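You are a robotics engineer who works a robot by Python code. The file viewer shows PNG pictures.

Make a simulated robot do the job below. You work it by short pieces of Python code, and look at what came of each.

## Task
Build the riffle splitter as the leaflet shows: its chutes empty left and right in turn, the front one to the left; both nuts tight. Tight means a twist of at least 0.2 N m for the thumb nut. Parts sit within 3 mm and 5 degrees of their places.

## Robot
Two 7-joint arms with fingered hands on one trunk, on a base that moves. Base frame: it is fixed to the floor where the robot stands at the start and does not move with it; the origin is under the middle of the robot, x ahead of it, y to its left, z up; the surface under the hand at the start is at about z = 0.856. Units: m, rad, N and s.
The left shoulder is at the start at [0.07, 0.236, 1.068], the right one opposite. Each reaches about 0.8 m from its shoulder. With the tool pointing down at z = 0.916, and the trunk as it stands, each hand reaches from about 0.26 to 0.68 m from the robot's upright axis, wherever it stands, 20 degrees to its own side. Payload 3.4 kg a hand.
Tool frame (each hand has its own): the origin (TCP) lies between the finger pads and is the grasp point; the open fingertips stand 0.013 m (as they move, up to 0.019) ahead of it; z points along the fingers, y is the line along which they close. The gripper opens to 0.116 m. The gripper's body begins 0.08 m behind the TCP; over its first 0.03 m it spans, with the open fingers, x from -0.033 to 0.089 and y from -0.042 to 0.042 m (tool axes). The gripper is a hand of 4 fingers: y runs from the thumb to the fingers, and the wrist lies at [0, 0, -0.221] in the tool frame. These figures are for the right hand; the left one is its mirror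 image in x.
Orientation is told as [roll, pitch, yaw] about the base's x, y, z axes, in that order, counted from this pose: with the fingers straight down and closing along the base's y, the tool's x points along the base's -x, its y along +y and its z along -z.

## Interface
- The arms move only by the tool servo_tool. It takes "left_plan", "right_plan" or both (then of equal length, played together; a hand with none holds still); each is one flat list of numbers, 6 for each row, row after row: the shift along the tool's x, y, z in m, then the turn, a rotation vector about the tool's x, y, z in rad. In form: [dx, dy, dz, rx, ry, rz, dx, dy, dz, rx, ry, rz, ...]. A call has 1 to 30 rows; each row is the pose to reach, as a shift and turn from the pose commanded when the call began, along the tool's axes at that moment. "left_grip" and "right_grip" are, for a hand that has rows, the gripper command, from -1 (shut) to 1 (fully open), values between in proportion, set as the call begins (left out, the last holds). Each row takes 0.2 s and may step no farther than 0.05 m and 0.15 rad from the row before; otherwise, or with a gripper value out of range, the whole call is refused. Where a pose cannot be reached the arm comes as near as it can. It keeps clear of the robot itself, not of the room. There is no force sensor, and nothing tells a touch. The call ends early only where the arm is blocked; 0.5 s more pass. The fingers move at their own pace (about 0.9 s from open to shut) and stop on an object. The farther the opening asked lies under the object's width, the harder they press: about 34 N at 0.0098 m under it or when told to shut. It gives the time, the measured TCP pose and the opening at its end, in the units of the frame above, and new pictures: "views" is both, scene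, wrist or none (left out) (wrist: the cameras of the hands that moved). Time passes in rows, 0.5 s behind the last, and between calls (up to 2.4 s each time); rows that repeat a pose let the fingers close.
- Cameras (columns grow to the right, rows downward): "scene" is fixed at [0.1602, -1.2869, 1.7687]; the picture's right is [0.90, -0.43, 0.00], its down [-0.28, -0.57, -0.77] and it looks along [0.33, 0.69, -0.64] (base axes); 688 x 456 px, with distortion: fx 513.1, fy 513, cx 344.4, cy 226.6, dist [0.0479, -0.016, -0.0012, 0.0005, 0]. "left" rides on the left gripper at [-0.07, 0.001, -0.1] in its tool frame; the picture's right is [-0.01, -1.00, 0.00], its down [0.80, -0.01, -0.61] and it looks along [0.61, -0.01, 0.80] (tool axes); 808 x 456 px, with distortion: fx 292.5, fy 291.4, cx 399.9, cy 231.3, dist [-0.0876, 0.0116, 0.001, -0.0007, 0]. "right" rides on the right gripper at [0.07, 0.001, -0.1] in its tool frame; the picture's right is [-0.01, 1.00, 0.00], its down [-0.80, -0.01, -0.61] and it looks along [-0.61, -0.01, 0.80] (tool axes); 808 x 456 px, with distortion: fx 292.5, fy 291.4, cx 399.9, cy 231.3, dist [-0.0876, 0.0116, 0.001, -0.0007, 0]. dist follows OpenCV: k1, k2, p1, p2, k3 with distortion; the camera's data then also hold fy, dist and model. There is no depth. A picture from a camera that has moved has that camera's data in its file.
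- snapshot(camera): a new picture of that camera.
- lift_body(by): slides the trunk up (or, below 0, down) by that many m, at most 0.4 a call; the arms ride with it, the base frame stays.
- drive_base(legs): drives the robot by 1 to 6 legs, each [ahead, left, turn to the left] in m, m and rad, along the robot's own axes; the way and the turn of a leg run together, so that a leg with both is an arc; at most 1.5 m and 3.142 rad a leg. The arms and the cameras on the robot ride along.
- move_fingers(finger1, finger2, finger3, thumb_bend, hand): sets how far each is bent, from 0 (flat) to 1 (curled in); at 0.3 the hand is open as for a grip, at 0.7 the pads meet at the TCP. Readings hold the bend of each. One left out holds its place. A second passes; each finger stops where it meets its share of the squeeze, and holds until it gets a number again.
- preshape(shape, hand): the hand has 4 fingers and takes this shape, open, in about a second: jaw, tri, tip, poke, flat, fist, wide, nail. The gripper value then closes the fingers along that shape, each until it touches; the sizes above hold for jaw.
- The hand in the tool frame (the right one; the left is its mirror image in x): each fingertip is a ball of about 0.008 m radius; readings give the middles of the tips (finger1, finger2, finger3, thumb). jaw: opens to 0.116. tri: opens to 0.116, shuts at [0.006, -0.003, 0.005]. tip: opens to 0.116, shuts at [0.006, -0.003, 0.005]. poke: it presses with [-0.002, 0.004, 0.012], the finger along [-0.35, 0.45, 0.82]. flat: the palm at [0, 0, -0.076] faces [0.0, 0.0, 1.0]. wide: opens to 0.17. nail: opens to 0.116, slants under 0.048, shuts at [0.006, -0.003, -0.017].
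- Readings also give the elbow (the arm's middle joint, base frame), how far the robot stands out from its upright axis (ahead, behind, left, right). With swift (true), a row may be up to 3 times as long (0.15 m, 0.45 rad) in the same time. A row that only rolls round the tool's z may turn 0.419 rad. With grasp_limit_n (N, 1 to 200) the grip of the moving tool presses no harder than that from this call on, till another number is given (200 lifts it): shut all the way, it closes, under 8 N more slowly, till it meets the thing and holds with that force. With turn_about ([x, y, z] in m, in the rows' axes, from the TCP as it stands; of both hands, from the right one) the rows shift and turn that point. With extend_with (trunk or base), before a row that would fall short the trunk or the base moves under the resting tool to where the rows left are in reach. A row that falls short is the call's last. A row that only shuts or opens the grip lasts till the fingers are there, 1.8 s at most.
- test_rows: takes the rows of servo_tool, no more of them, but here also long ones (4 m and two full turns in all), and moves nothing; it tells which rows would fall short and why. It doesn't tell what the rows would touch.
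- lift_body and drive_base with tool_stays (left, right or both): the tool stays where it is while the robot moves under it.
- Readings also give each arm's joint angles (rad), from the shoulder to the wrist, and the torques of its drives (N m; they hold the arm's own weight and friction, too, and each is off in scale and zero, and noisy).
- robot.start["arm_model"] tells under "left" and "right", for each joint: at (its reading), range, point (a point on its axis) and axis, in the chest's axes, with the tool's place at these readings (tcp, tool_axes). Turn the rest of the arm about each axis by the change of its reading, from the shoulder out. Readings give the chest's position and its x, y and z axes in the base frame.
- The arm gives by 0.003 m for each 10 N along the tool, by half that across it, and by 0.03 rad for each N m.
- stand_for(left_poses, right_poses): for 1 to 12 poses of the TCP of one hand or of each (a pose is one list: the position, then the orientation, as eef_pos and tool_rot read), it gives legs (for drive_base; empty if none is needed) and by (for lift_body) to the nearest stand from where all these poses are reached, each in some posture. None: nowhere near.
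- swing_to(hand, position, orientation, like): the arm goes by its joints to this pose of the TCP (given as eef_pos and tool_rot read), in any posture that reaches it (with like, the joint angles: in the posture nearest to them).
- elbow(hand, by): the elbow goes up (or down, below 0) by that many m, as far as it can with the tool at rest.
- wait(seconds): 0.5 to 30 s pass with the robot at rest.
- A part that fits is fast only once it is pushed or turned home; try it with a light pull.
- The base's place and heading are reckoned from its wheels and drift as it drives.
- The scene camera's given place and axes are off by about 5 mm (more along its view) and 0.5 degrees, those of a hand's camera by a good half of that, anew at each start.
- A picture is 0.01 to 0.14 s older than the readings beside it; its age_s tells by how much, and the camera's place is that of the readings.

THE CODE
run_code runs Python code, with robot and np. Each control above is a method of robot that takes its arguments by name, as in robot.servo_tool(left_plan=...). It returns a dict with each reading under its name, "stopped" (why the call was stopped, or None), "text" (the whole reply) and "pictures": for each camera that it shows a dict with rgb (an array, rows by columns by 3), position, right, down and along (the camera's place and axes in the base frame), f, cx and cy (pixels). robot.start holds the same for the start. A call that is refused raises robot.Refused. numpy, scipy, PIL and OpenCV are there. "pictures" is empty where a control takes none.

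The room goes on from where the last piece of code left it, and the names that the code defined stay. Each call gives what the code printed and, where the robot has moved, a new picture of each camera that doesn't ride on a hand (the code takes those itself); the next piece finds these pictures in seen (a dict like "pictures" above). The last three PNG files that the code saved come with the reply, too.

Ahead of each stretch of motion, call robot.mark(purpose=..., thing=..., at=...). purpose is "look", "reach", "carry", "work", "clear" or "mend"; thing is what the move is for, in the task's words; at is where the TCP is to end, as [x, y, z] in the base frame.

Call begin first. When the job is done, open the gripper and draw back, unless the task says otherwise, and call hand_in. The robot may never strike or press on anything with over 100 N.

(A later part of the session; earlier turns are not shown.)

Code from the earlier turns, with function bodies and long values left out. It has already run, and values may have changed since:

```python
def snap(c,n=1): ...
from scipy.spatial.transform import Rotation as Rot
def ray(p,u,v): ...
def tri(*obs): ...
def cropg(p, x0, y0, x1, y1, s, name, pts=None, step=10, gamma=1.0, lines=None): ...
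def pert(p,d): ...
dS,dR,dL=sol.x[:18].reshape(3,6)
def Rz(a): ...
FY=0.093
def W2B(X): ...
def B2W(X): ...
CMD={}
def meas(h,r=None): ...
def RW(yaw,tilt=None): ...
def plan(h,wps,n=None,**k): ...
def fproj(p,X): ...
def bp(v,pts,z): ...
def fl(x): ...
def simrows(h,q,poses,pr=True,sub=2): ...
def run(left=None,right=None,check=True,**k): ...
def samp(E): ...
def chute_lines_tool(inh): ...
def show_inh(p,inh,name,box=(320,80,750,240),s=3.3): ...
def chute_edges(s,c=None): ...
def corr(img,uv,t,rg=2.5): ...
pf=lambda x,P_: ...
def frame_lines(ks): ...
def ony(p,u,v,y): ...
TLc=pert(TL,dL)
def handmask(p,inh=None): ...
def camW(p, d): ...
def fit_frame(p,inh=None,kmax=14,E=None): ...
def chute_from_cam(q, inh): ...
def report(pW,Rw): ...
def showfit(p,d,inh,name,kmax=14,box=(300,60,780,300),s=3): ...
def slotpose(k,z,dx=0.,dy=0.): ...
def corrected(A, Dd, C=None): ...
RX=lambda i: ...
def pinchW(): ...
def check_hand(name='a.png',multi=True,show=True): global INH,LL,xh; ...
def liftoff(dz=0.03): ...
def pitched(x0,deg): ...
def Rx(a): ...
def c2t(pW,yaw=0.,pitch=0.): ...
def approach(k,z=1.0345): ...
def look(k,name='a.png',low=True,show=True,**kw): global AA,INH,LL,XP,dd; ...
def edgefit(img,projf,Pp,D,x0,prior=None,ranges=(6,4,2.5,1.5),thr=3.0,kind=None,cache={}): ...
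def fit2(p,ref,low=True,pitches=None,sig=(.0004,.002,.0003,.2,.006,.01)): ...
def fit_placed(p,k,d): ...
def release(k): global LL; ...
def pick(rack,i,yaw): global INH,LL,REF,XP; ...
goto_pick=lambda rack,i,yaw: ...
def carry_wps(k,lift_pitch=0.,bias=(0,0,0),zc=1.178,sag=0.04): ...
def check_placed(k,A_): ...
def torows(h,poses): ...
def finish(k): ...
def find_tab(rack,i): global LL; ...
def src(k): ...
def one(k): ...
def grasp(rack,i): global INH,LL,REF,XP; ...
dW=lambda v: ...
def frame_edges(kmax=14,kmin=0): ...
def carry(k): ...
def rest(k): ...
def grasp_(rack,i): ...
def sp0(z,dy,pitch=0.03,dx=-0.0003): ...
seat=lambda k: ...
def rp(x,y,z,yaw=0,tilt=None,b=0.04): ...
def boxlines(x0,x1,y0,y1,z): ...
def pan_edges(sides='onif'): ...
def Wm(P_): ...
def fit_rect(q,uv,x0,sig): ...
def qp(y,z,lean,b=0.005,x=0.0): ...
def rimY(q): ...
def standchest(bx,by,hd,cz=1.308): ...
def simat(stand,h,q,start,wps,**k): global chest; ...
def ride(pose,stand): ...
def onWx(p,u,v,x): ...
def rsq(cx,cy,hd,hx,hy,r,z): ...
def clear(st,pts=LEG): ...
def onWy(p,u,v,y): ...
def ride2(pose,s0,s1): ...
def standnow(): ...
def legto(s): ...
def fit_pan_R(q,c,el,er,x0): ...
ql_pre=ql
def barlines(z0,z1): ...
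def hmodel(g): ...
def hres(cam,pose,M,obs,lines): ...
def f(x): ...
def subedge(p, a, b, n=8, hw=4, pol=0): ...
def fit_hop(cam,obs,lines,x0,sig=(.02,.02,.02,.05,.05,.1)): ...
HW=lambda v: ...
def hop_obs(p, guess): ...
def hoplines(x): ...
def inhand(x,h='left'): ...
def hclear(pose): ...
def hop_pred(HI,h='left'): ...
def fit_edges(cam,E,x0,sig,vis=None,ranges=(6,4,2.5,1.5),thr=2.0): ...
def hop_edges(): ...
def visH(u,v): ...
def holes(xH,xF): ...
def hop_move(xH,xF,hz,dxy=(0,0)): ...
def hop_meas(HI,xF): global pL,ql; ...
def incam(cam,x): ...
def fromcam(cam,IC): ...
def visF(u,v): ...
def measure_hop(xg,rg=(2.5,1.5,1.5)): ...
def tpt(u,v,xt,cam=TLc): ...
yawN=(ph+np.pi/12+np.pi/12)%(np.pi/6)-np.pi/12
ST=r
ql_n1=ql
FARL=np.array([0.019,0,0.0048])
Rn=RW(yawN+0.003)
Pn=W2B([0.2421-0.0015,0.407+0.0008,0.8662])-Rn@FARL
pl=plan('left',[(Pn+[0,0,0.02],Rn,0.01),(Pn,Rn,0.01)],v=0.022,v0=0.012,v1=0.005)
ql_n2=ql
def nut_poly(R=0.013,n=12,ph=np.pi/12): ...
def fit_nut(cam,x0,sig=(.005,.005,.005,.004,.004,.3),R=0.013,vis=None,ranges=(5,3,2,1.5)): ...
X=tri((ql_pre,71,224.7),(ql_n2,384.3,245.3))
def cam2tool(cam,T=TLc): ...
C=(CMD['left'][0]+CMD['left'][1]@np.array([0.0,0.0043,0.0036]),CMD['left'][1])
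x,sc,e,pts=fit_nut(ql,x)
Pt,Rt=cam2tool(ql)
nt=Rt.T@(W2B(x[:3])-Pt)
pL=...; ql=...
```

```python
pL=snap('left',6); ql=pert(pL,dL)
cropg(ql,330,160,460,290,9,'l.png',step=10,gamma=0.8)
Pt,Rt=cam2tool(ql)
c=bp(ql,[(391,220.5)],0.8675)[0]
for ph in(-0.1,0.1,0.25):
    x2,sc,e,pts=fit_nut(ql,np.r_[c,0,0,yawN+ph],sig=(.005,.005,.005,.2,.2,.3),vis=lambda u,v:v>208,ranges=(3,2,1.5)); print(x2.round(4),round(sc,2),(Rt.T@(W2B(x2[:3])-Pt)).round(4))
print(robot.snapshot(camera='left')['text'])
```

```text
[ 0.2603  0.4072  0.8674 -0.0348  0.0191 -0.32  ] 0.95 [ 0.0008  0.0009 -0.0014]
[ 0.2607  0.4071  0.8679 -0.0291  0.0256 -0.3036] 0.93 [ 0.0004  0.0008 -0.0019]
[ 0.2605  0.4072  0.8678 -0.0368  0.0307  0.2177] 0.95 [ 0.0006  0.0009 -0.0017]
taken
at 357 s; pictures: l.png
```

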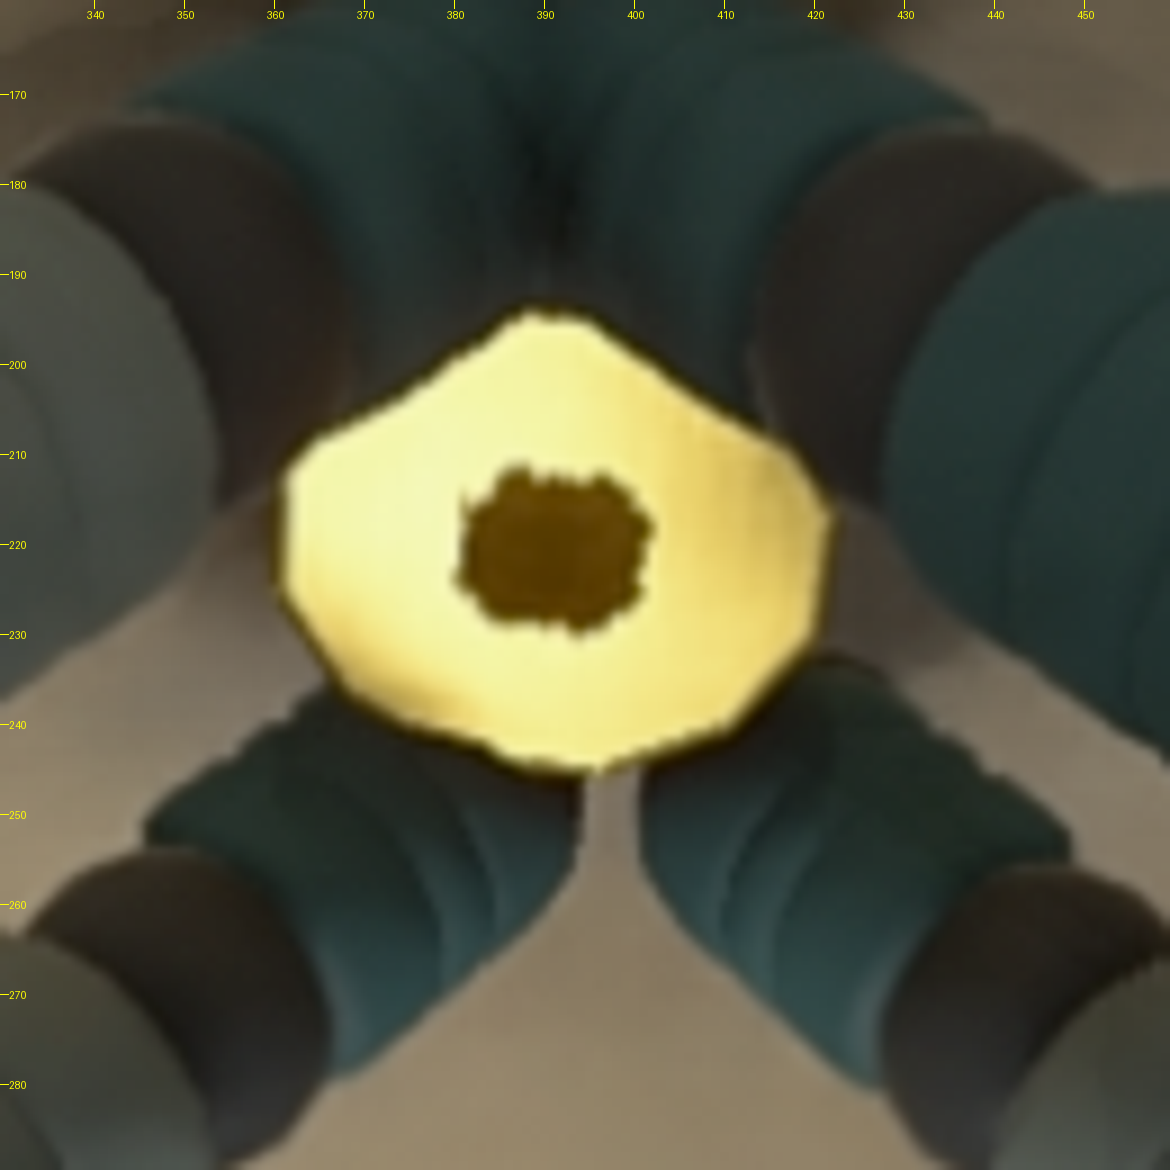

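```python
robot.mark(purpose='carry',thing='thumb nut',at=list(map(float,W2B([0.1405,0.003,1.066]))))
C=CMD['left']
r=run(left=[(C[0]+dW([-0.001,0,0.006]),C[1]),(C[0]+dW([-0.003,-0.002,0.014]),C[1]),(C[0]+dW([-0.006,-0.005,0.022]),C[1])])
print(ST['left_fingertips'])
pL=snap('left',6); ql=pert(pL,dL)
cropg(ql,330,160,460,290,9,'l.png',step=10,gamma=0.8)
Pt,Rt=cam2tool(ql)
x0=np.r_[B2W(Pt+Rt@np.array([0.0006,0.0009,-0.0016])),-0.03,0.02,-0.31]
x2,sc,e,pts=fit_nut(ql,x0,sig=(.005,.005,.005,.2,.2,.3),vis=lambda u,v:v>208,ranges=(3,2,1.5)); print(x2.round(4),round(sc,2),(Rt.T@(W2B(x2[:3])-Pt)).round(4))
```

```text
t=358.3 left W [0.2533 0.4012 0.8881] [ 0.001  0.    -0.237] err [-0.7 -1.3 -1.3] open 0.0 q [1.536, 0.892, -1.868, 0.859, -1.374, 1.311, -1.756] stopped None
[[-0.0187, 0.0031, 0.0051], [0.0188, -0.0009, -0.0004], [0.0184, -0.0065, 0.0014], [-0.0192, -0.0015, 0.0031]]
[ 0.2532  0.4009  0.8911 -0.1577 -0.1406 -0.2139] 0.38 [ 0.0005  0.0003 -0.0033]
at 358 s; pictures: scene, l.png
```

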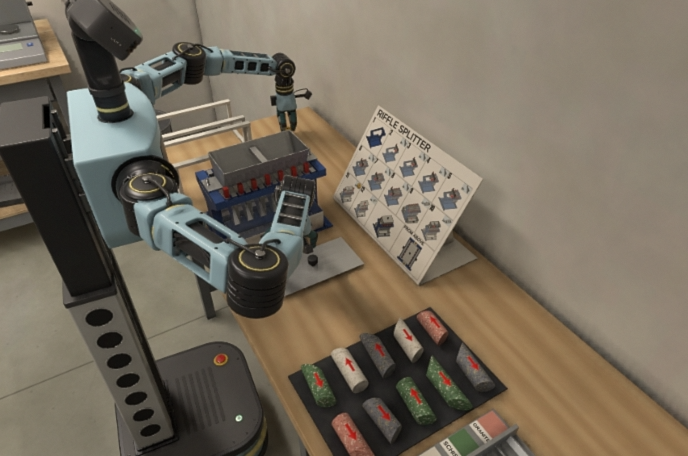

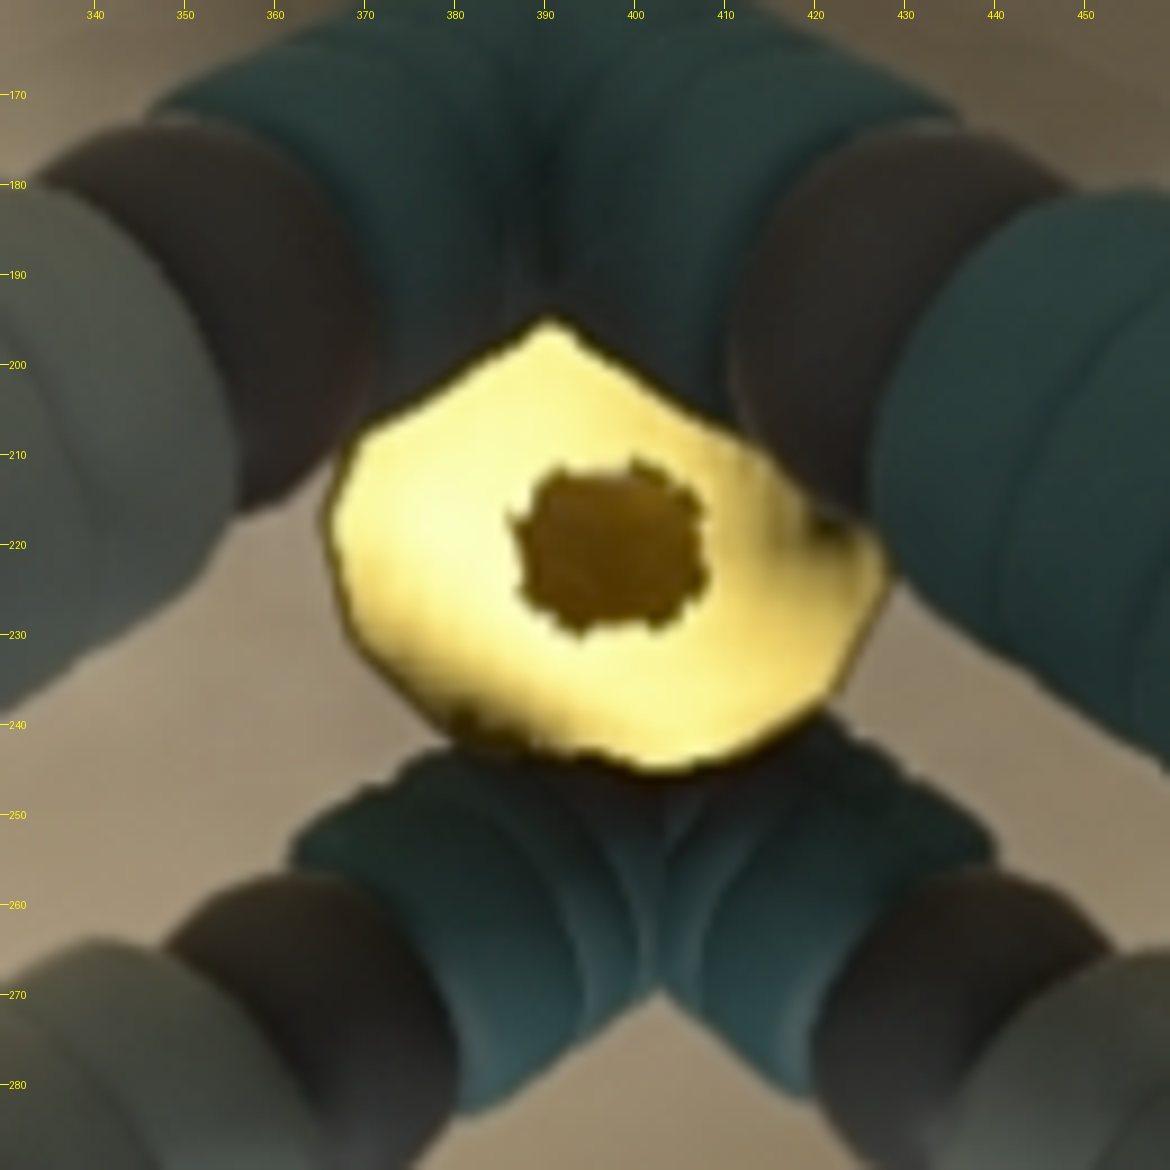

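```python
pL=snap('left',8); ql=pert(pL,dL)
Pt,Rt=cam2tool(ql)
def nut_inhand(cam,uv,vis,zt=-0.002,ph0=None):
    Pt,Rt=cam2tool(cam); best=None
    d=Rt.T@ray(cam,*uv); o=Rt.T@(cam['position']-Pt); c=B2W(Pt+Rt@(o+d*(zt-o[2])/d[2]))
    for ph in np.arange(0,np.pi/6,0.09):
        r=fit_nut(cam,np.r_[c,0,0,ph],sig=(.004,.004,.004,.15,.15,.3),vis=vis,ranges=(3,2,1.5))
        if best is None or r[1]>best[1]: best=r
    x=best[0]; n=Rot.from_rotvec(x[3:]).apply([0,0,1])
    print('nut W',x[:3].round(4),'normal',n.round(3),'score',round(best[1],2),'in tool',(Rt.T@(W2B(x[:3])-Pt)).round(4),(Rt.T@Rz(FY)@n).round(3))
    return x,best[3]
x2,pts=nut_inhand(ql,(397.3,220.7),lambda u,v:v>212 and not(u>415 and v<222) and not (378<u<398 and v>238))
cropg(ql,330,160,460,290,9,'l.png',step=10,gamma=0.8,pts=pts)
p=snap('scene',8); ps=pert(p,dS)
cropg(ps,265,95,315,145,20,'c.png',step=5,gamma=0.8)
```

```text
nut W [0.2524 0.3993 0.8892] normal [0.054 0.087 0.995] score 0.91 in tool [ 0.0009 -0.0014 -0.0013] [-0.034  0.101 -0.994]
at 358 s; pictures: l.png, c.png
```

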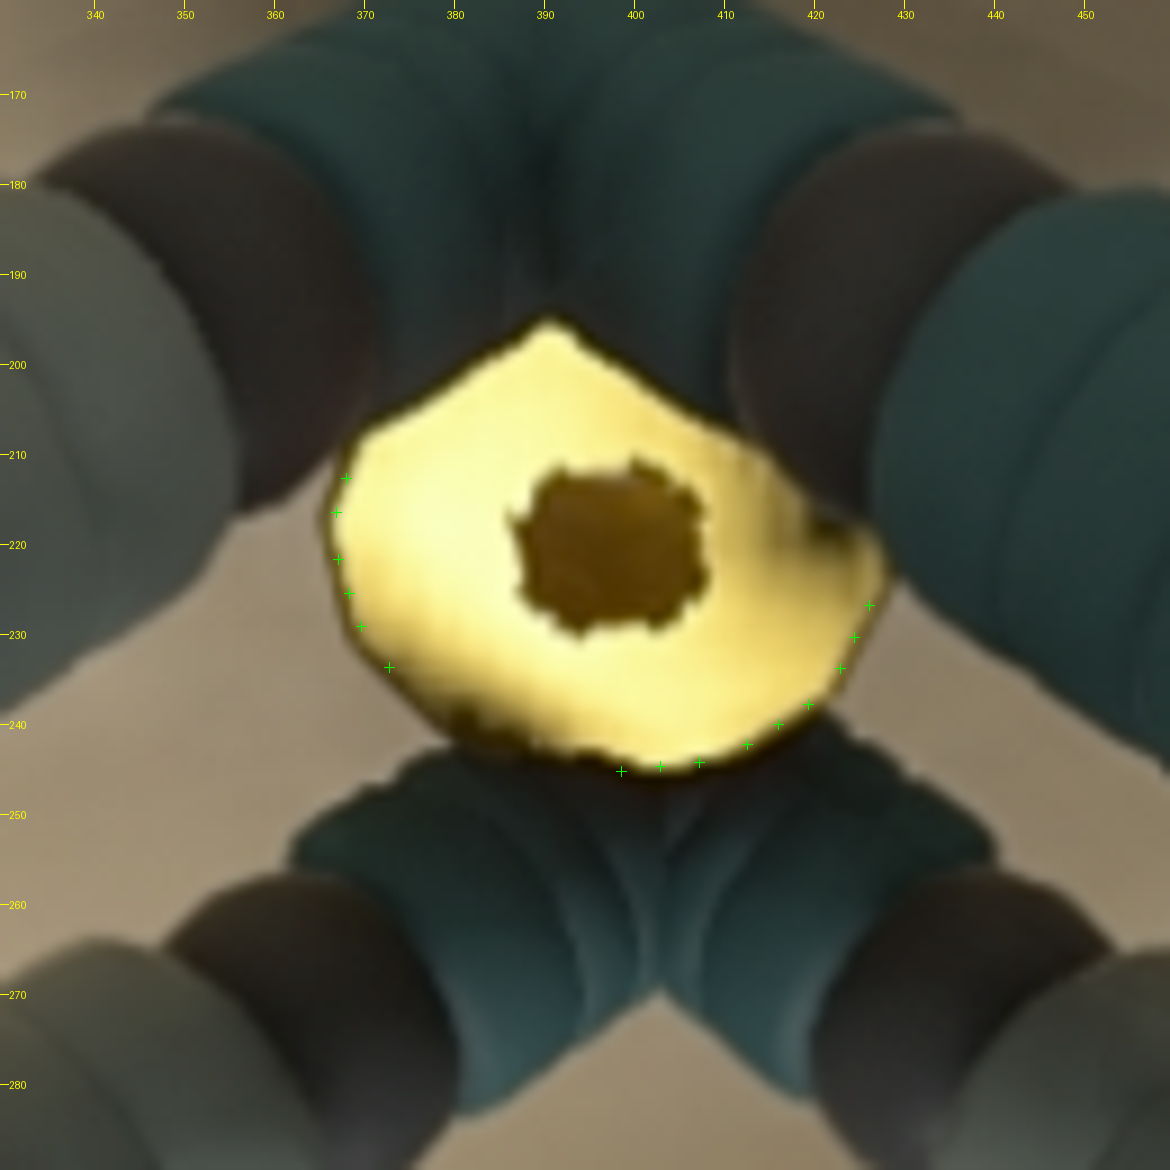

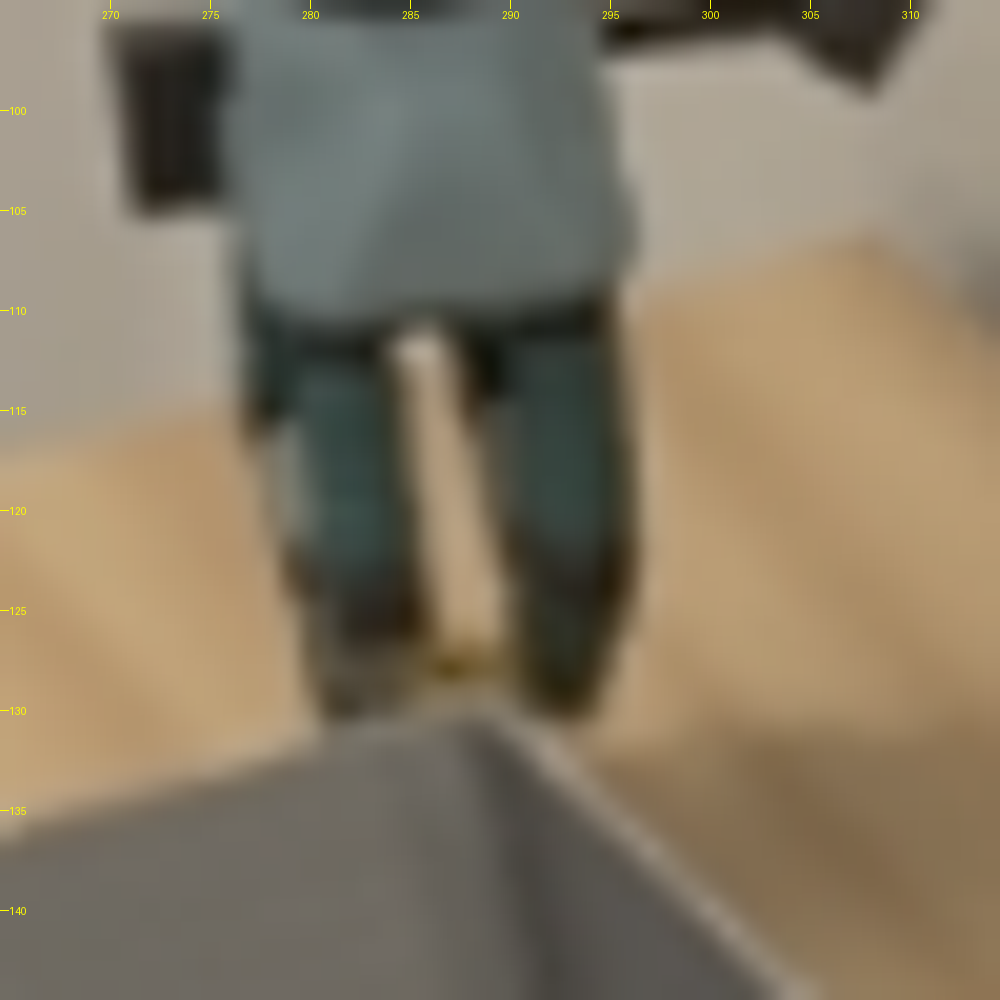

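```python
wL=[rp(0.225,0.33,1.02,-0.15,b=0.06),rp(0.17,0.11,1.095,0.0,[0,0.05,0],b=0.04),rp(0.150,0.003,1.082,0.005,[0,0.05,0])]
pl=plan('left',wL,v=0.035,v0=0.008,v1=0.006,acc=0.008); print(len(pl)); simrows('left',ST['left_joint angles'],pl)
r=run(left=pl); print(ST['left_fingertips'])
pL=snap('left',8); ql=pert(pL,dL)
cropg(ql,0,0,808,456,2,'l.png',step=50,gamma=0.8,lines=boxlines(-0.151,0.150,-0.076,0.080,1.0276)+boxlines(-0.1137,0.1127,-0.0555,0.060,1.086))
cropg(ql,330,140,460,290,8,'l2.png',step=10,gamma=0.8)
p=snap('scene',8); ps=pert(p,dS)
cropg(ps,285,115,345,185,16,'c.png',step=5,gamma=0.8)
```

```text
17
[ 1.92  0.38 -1.72  1.4  -1.21  1.63 -0.46] maxerr 0.0 0.0 elbow [0.32 0.31 0.09]
t=363.0 left W [0.1521 0.0002 1.079 ] [0.    0.047 0.008] err [ 2.1 -2.8 -3. ] open 0.0 q [1.908, 0.377, -1.714, 1.396, -1.22, 1.628, -0.452] stopped None
[[-0.0187, 0.0031, 0.0051], [0.0188, -0.0009, -0.0004], [0.0184, -0.0065, 0.0014], [-0.0192, -0.0015, 0.0031]]
at 363 s; pictures: scene, l.png, l2.png, c.png
```

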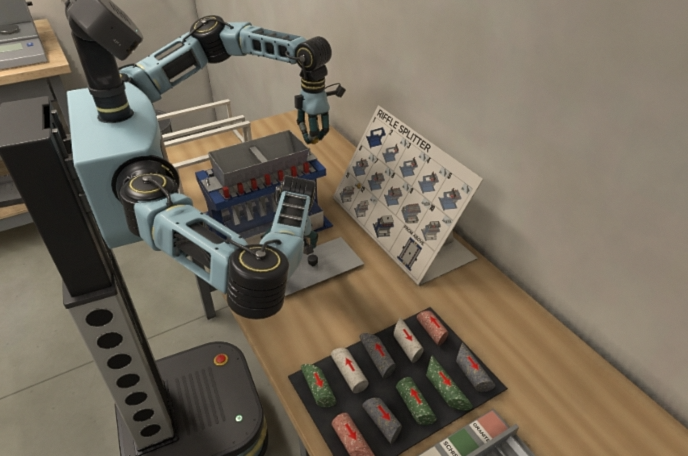

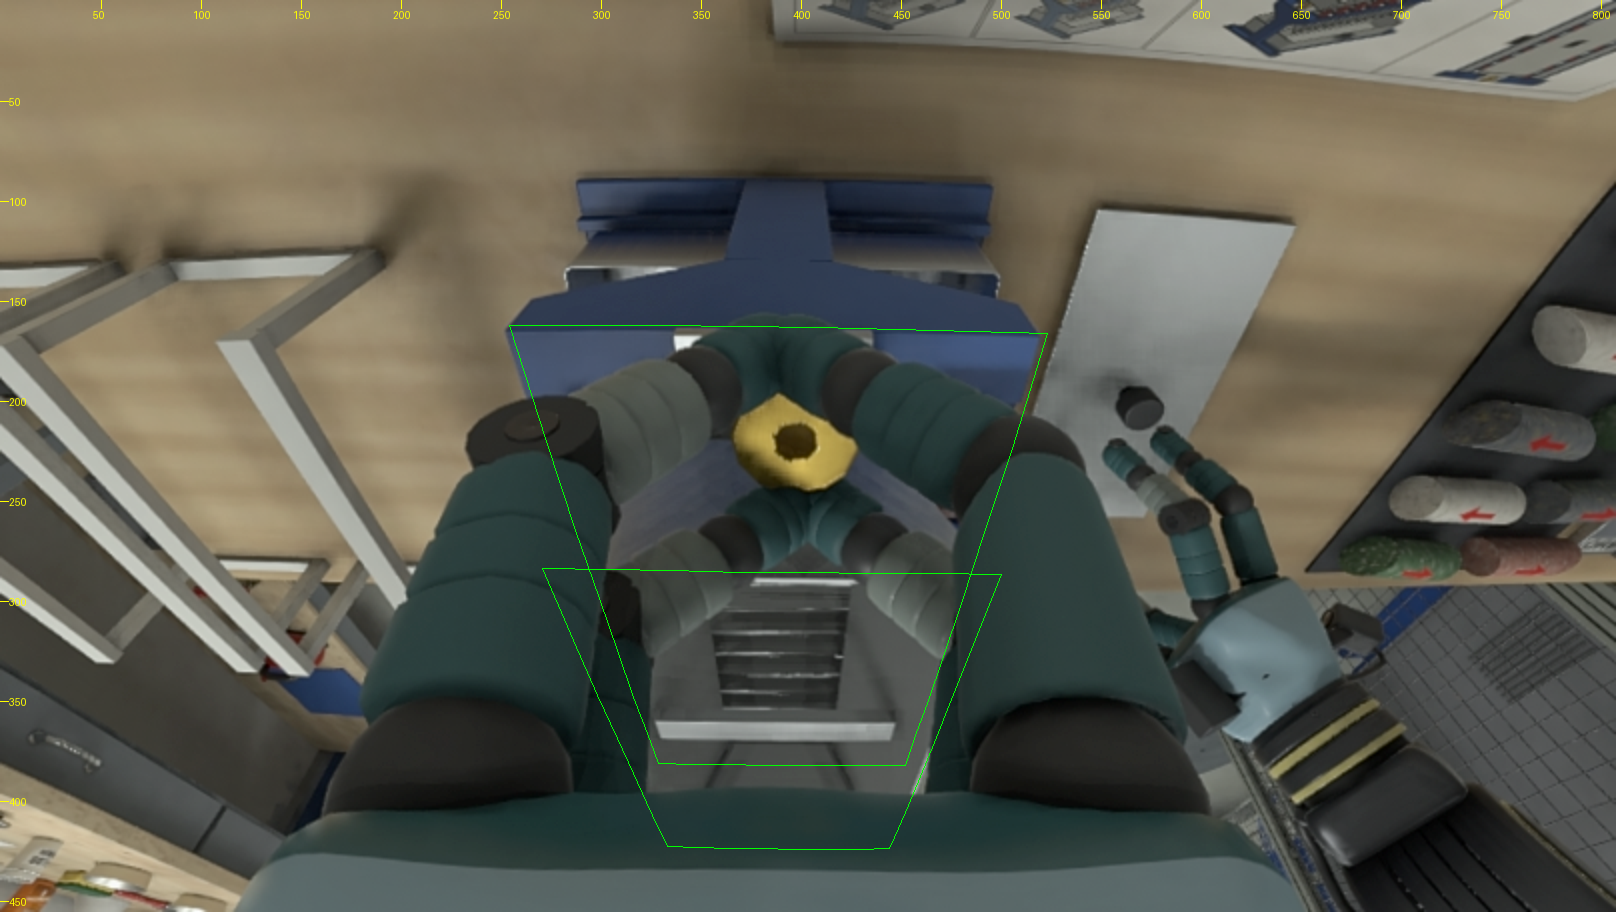

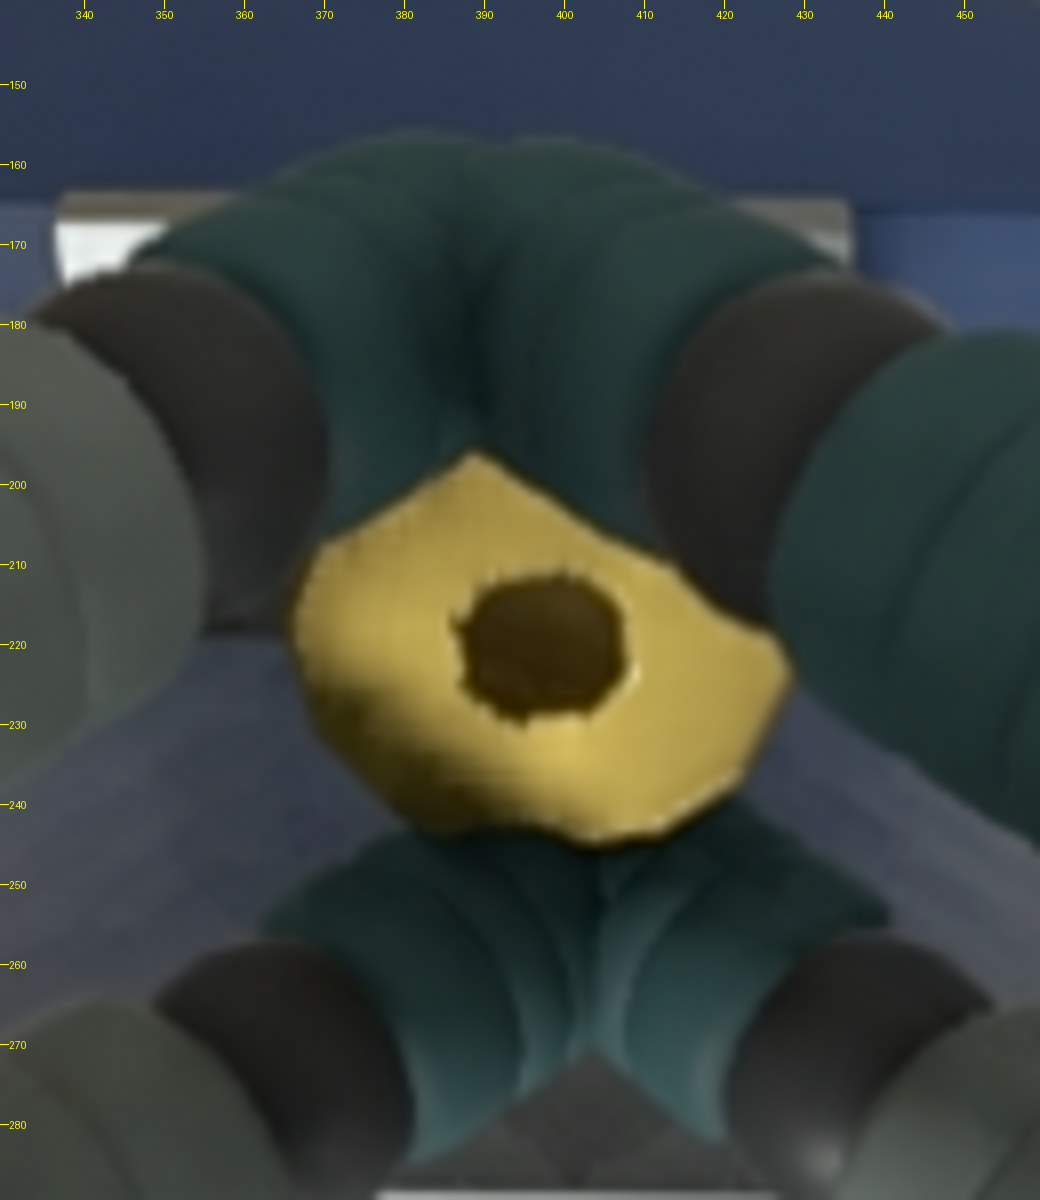

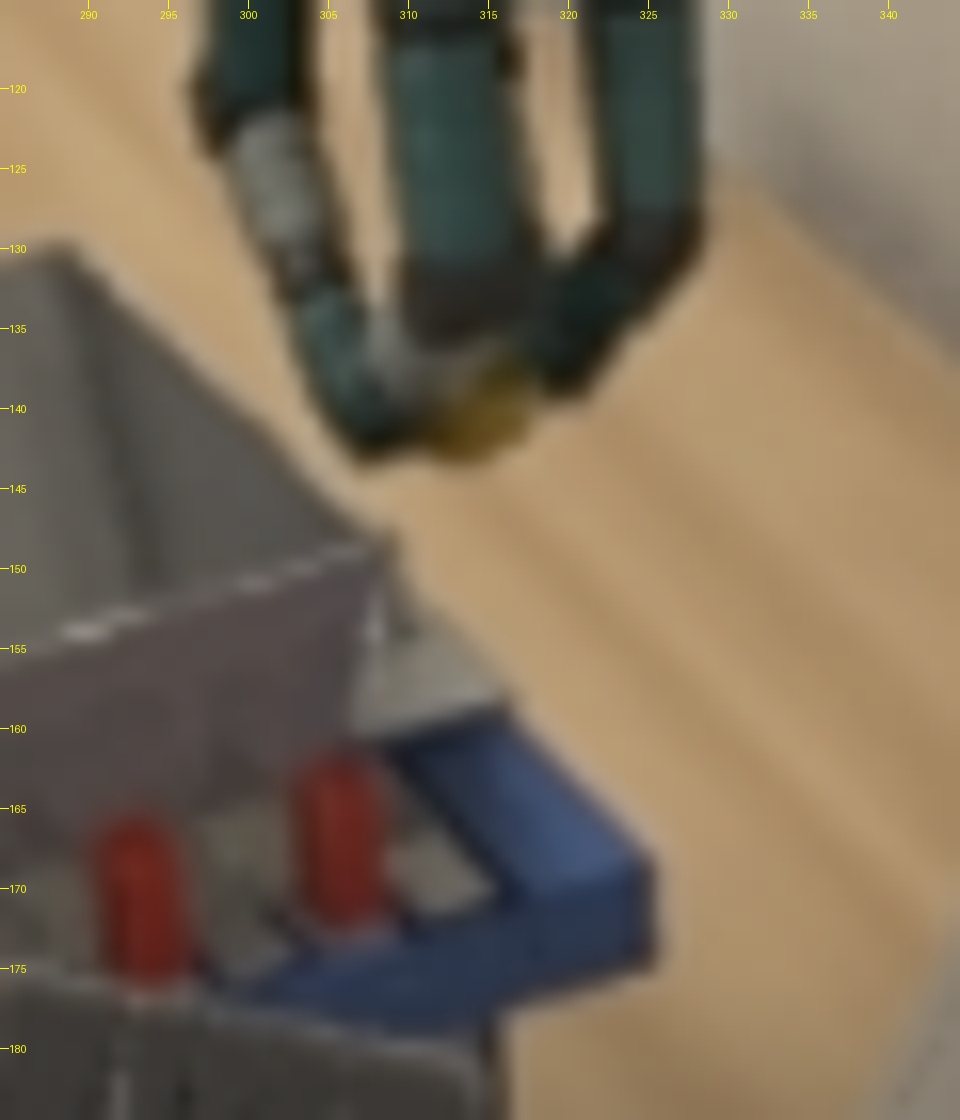

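```python
def FEend(s):
    return [([s*0.1505,0.034,0],[s*0.1505,0.077,0],14),([s*0.1505,-0.034,0],[s*0.1505,-0.077,0],14),([s*0.129,0.078,0],[s*0.1495,0.078,0],8),([s*0.129,-0.078,0],[s*0.1495,-0.078,0],8),
            ([s*0.1505,0.03,-0.169],[s*0.1505,0.108,-0.169],6),([s*0.1505,-0.03,-0.169],[s*0.1505,-0.108,-0.169],6),([s*0.132,0.11,-0.169],[s*0.149,0.11,-0.169],4),([s*0.132,-0.11,-0.169],[s*0.149,-0.11,-0.169],4)]
def fit_end(cam,s,x0,vis=None,sig=(.004,.004,.003,.006,.006,.01),ranges=(5,3,2,1.5)):
    x,sc,e,pts=fit_edges(cam,FEend(s),x0,sig,vis,ranges=ranges)
    stud=Rot.from_rotvec(x[3:]).apply([s*0.1405,0,0.024])+x[:3]
    print('frame',x.round(4),round(sc,2),'stud top',stud.round(4)); return x,stud,pts,e
xE,stud,ptsE,e=fit_end(ql,1,np.array([-0.0005,0.0025,1.0276,0,0,0.005]),vis=lambda u,v:v<196); print(e.round(1))
x2,pts=nut_inhand(ql,(397.3,220.5),lambda u,v:v>212 and not(u>415 and v<222) and not (385<u<398 and v>238))
cropg(ql,240,80,540,300,5,'l.png',step=10,gamma=0.8,pts=np.vstack([ptsE,pts]))
print('ear end',bp(ql,[(336.3,167.3),(436,168.3)],xE[2]+0.003).round(4).tolist(),'wall top',bp(ql,[(400,288.3)],xE[2]+0.0587).round(4), 'wall foot',bp(ql,[(360,219)],xE[2]+0.003).round(4))
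```

```text
frame [-0.002   0.003   1.0269  0.0018 -0.0051  0.0051] 0.95 stud top [0.1384 0.0037 1.0516]
[-0.3 -0.3 -0.3 -0.3 -0.3 -0.3 -0.3  0.4  0.4  0.4  0.4  0.4  0.4  0.2 -0.2 -0.2 -0.2  0.   0.   0.3  0.3  0.3 -0.2 -0.2 -0.2  0.   0.   0.3  0.3  0.   0.
  0.   0.   0.   0.   0.  -0.  -0.  -0.  -0.  -0.3 -0.  -0.  -0.   0.   0.   0.   0.  -0.3 -0.3 -0.  -0.   0.2 -0.3  0.2 -0.3 -0.5 -0.3 -0.8 -0.5  0.5  0.5
  0.2  0.7]
nut W [ 0.1514 -0.003   1.0837] normal [0.077 0.03  0.997] score 0.95 in tool [ 0.     -0.0017 -0.0031] [-0.028  0.031 -0.999]
ear end [[0.1481, 0.0319, 1.0299], [0.1484, -0.0247, 1.0299]] wall top [[ 0.1103 -0.005   1.0856]] wall foot [[0.1109 0.0209 1.0299]]
at 363 s; pictures: l.png
```

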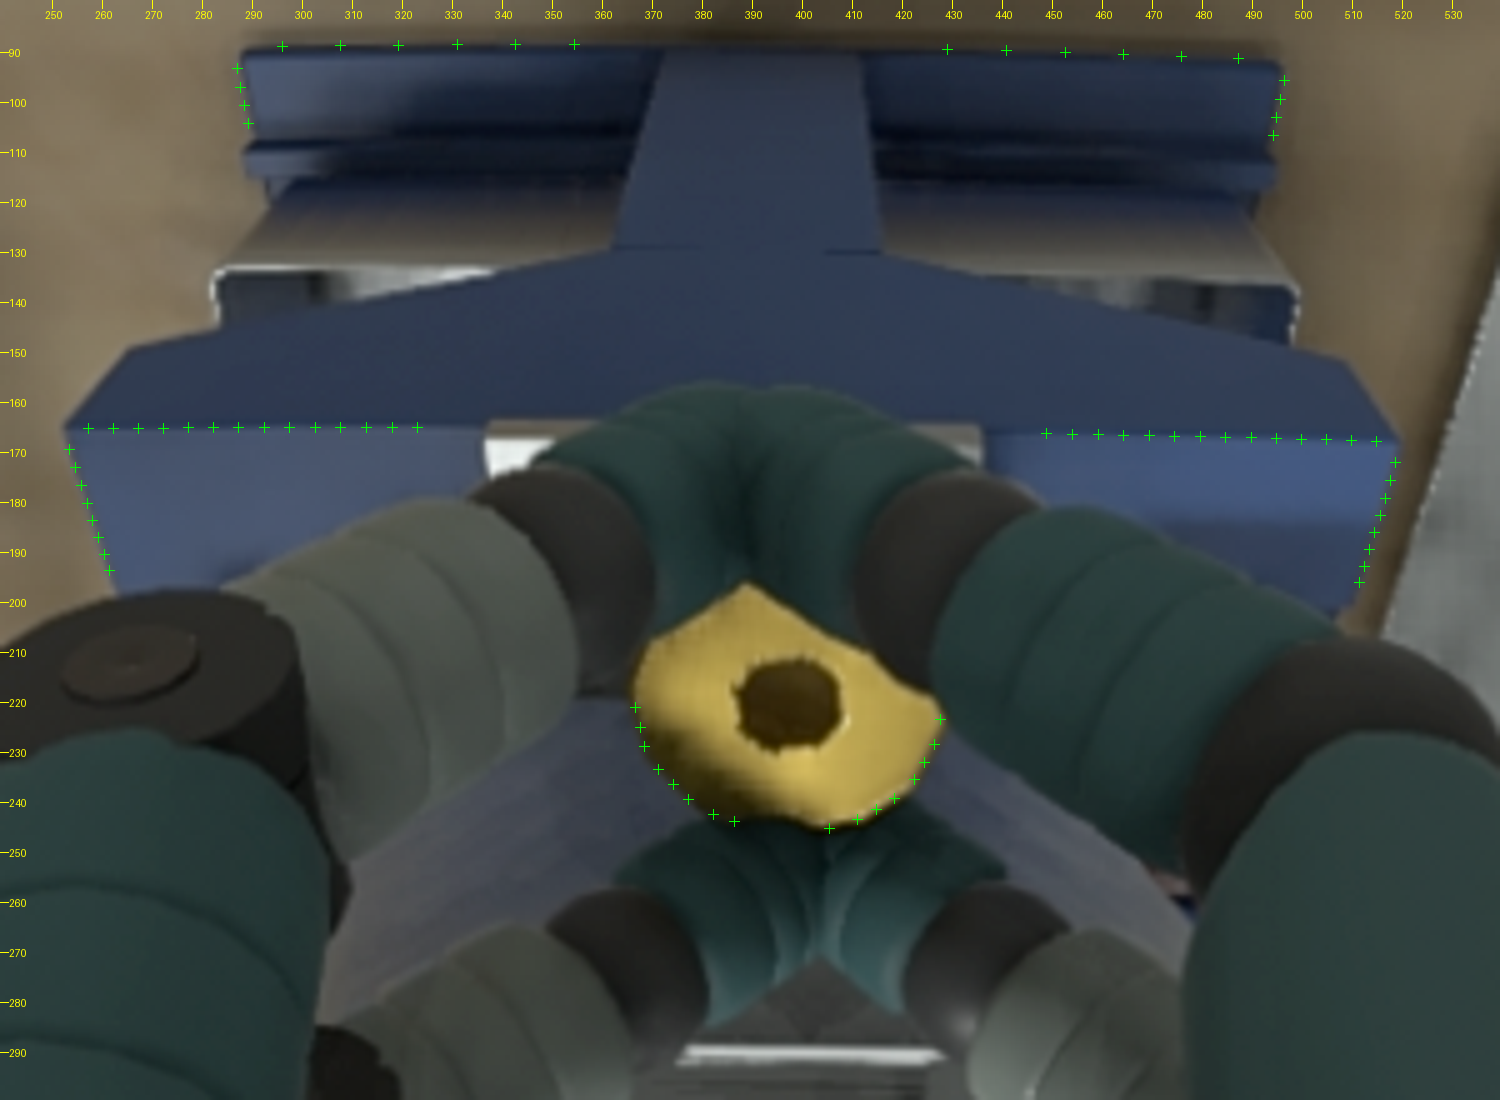

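```python
def nut_bottom(x): return x[:3]-0.015*Rot.from_rotvec(x[3:]).apply([0,0,1])
d=stud+[0.001,0,0.005]-nut_bottom(x2); print(d)
C=(CMD['left'][0]+dW(d+[0,-0.001,-0.001]),CMD['left'][1])
r=run(left=plan('left',[(C[0],C[1],0.002)],n=4,v=0.01,v0=0.006,v1=0.003))
def nut_meas(s=1,uv=(397.3,220.5),x0=None):
    global pL,ql,xE,stud,x2
    pL=snap('left',8); ql=pert(pL,dL)
    xE,stud,ptsE,e=fit_end(ql,s,xE,vis=lambda u,v:v<196 and not(300<u<480 and v>150 and (v>175 or 335<u<450)))
    x2,pts=nut_inhand(ql,uv,lambda u,v:v>uv[1]-8 and not(u>uv[0]+18 and v<uv[1]+2) and not (uv[0]-12<u<uv[0]+1 and v>uv[1]+18))
    print('nut bottom - stud top',((nut_bottom(x2)-stud)*1000).round(1),'top',((x2[:3]-stud)*1000).round(1))
    cropg(ql,220,80,560,340,4.5,'l.png',step=10,gamma=0.8,pts=np.vstack([ptsE,pts]))
nut_meas()
```

```text
[-0.0109  0.0071 -0.0121]
t=364.1 left W [0.1405 0.0074 1.0676] [0.    0.047 0.008] err [ 1.4 -1.7 -1.3] open 0.0 q [1.92, 0.422, -1.751, 1.489, -1.21, 1.583, -0.419] stopped None
frame [-0.0006  0.0024  1.0267  0.0024 -0.007   0.0051] 0.84 stud top [0.1397 0.0031 1.0517]
nut W [0.1408 0.0031 1.0714] normal [0.043 0.038 0.998] score 0.95 in tool [ 0.0004 -0.0017 -0.003 ] [ 0.003  0.04  -0.999]
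nut bottom - stud top [ 0.5 -0.6  4.7] top [ 1.1  0.  19.7]
at 364 s; pictures: scene, l.png
```

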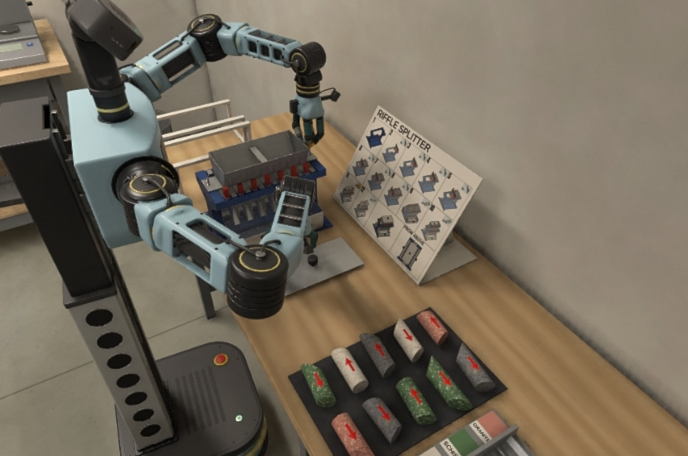

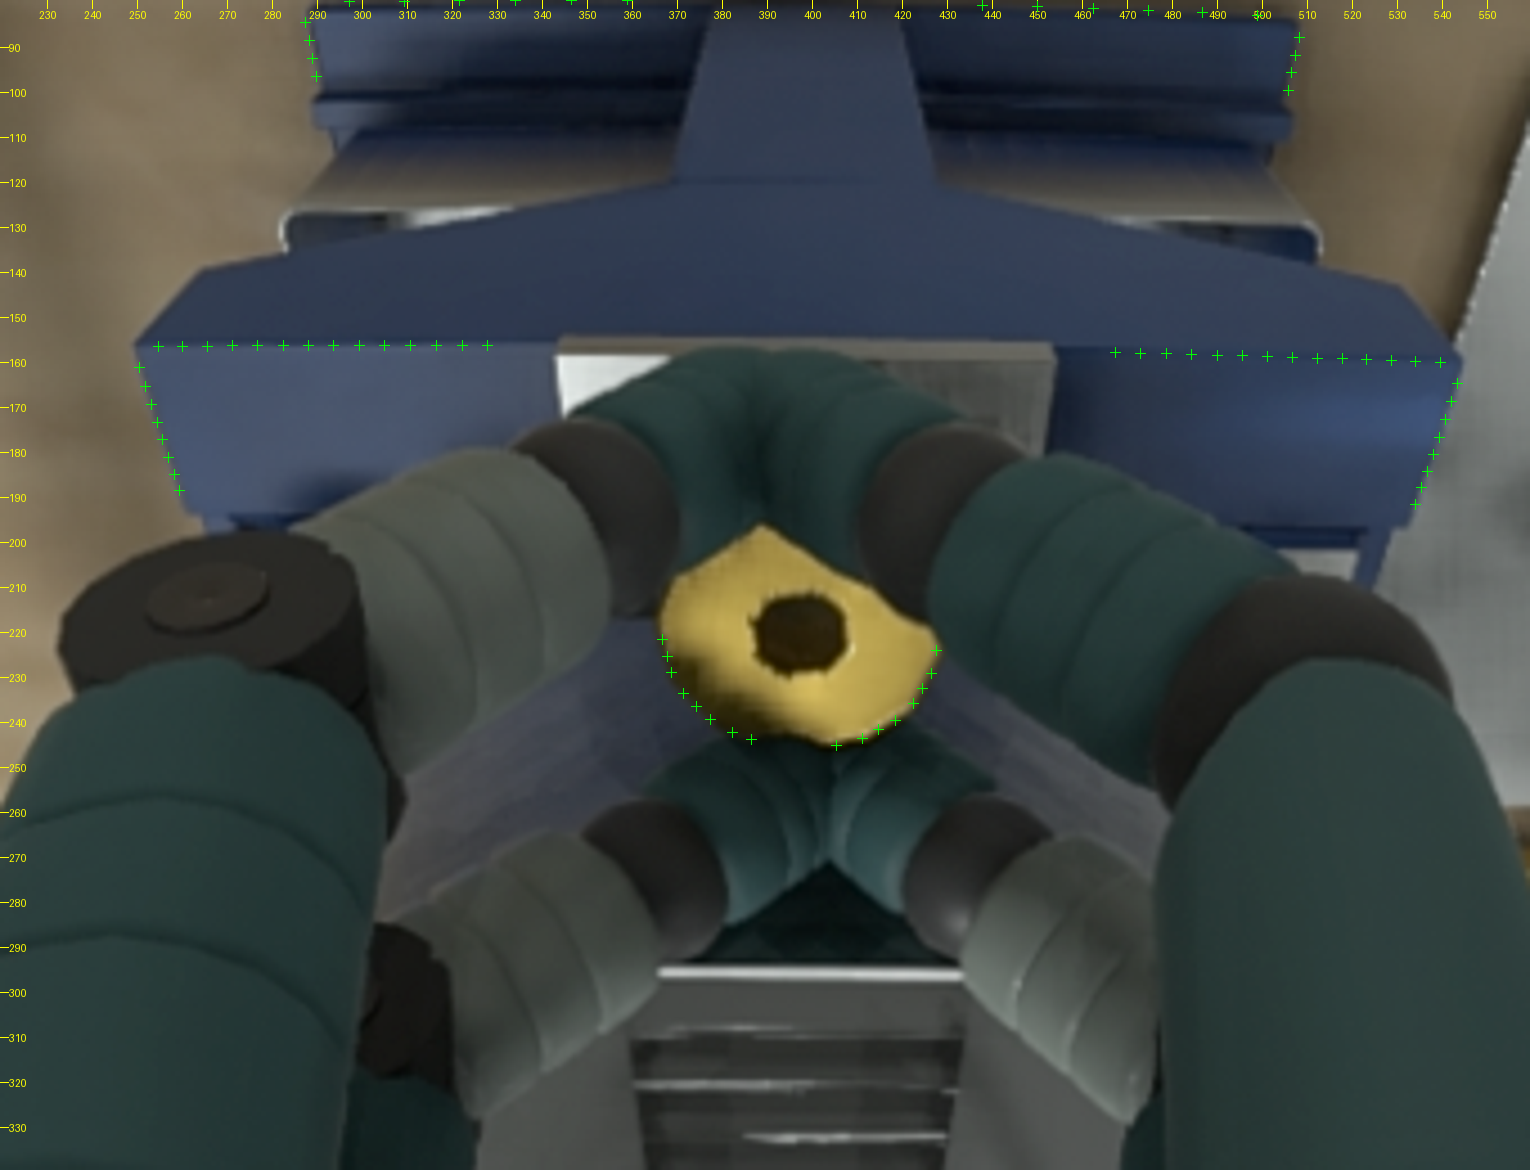

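```python
C=(CMD['left'][0]+dW([-0.0006,0.0003,-0.0085]),CMD['left'][1])
r=run(left=plan('left',[(C[0],C[1],0.002)],n=4,v=0.003,v0=0.003,v1=0.002))
print(ST['left_fingertips'],ST['left_joint torques'])
nut_meas()
```

```text
t=365.4 left W [0.141  0.0079 1.06  ] [0.    0.047 0.008] err [ 2.5 -1.5 -0.4] open 0.0 q [1.908, 0.428, -1.758, 1.501, -1.222, 1.569, -0.414] stopped None
[[-0.0187, 0.0031, 0.0051], [0.0183, -0.0017, 0.0004], [0.0184, -0.0065, 0.0014], [-0.0188, -0.0011, 0.0025]] [12.53, 0.01, 5.76, -1.2, 0.55, 0.15, -0.01]
frame [-0.0008  0.0028  1.0266  0.001  -0.006   0.0054] 0.84 stud top [0.1395 0.0035 1.0514]
nut W [0.1394 0.0039 1.0621] normal [0.028 0.027 0.999] score 0.94 in tool [ 0.0012 -0.0016 -0.0025] [ 0.018  0.027 -0.999]
nut bottom - stud top [-0.6 -0.  -4.3] top [-0.2  0.4 10.7]
at 365 s; pictures: scene, l.png
```

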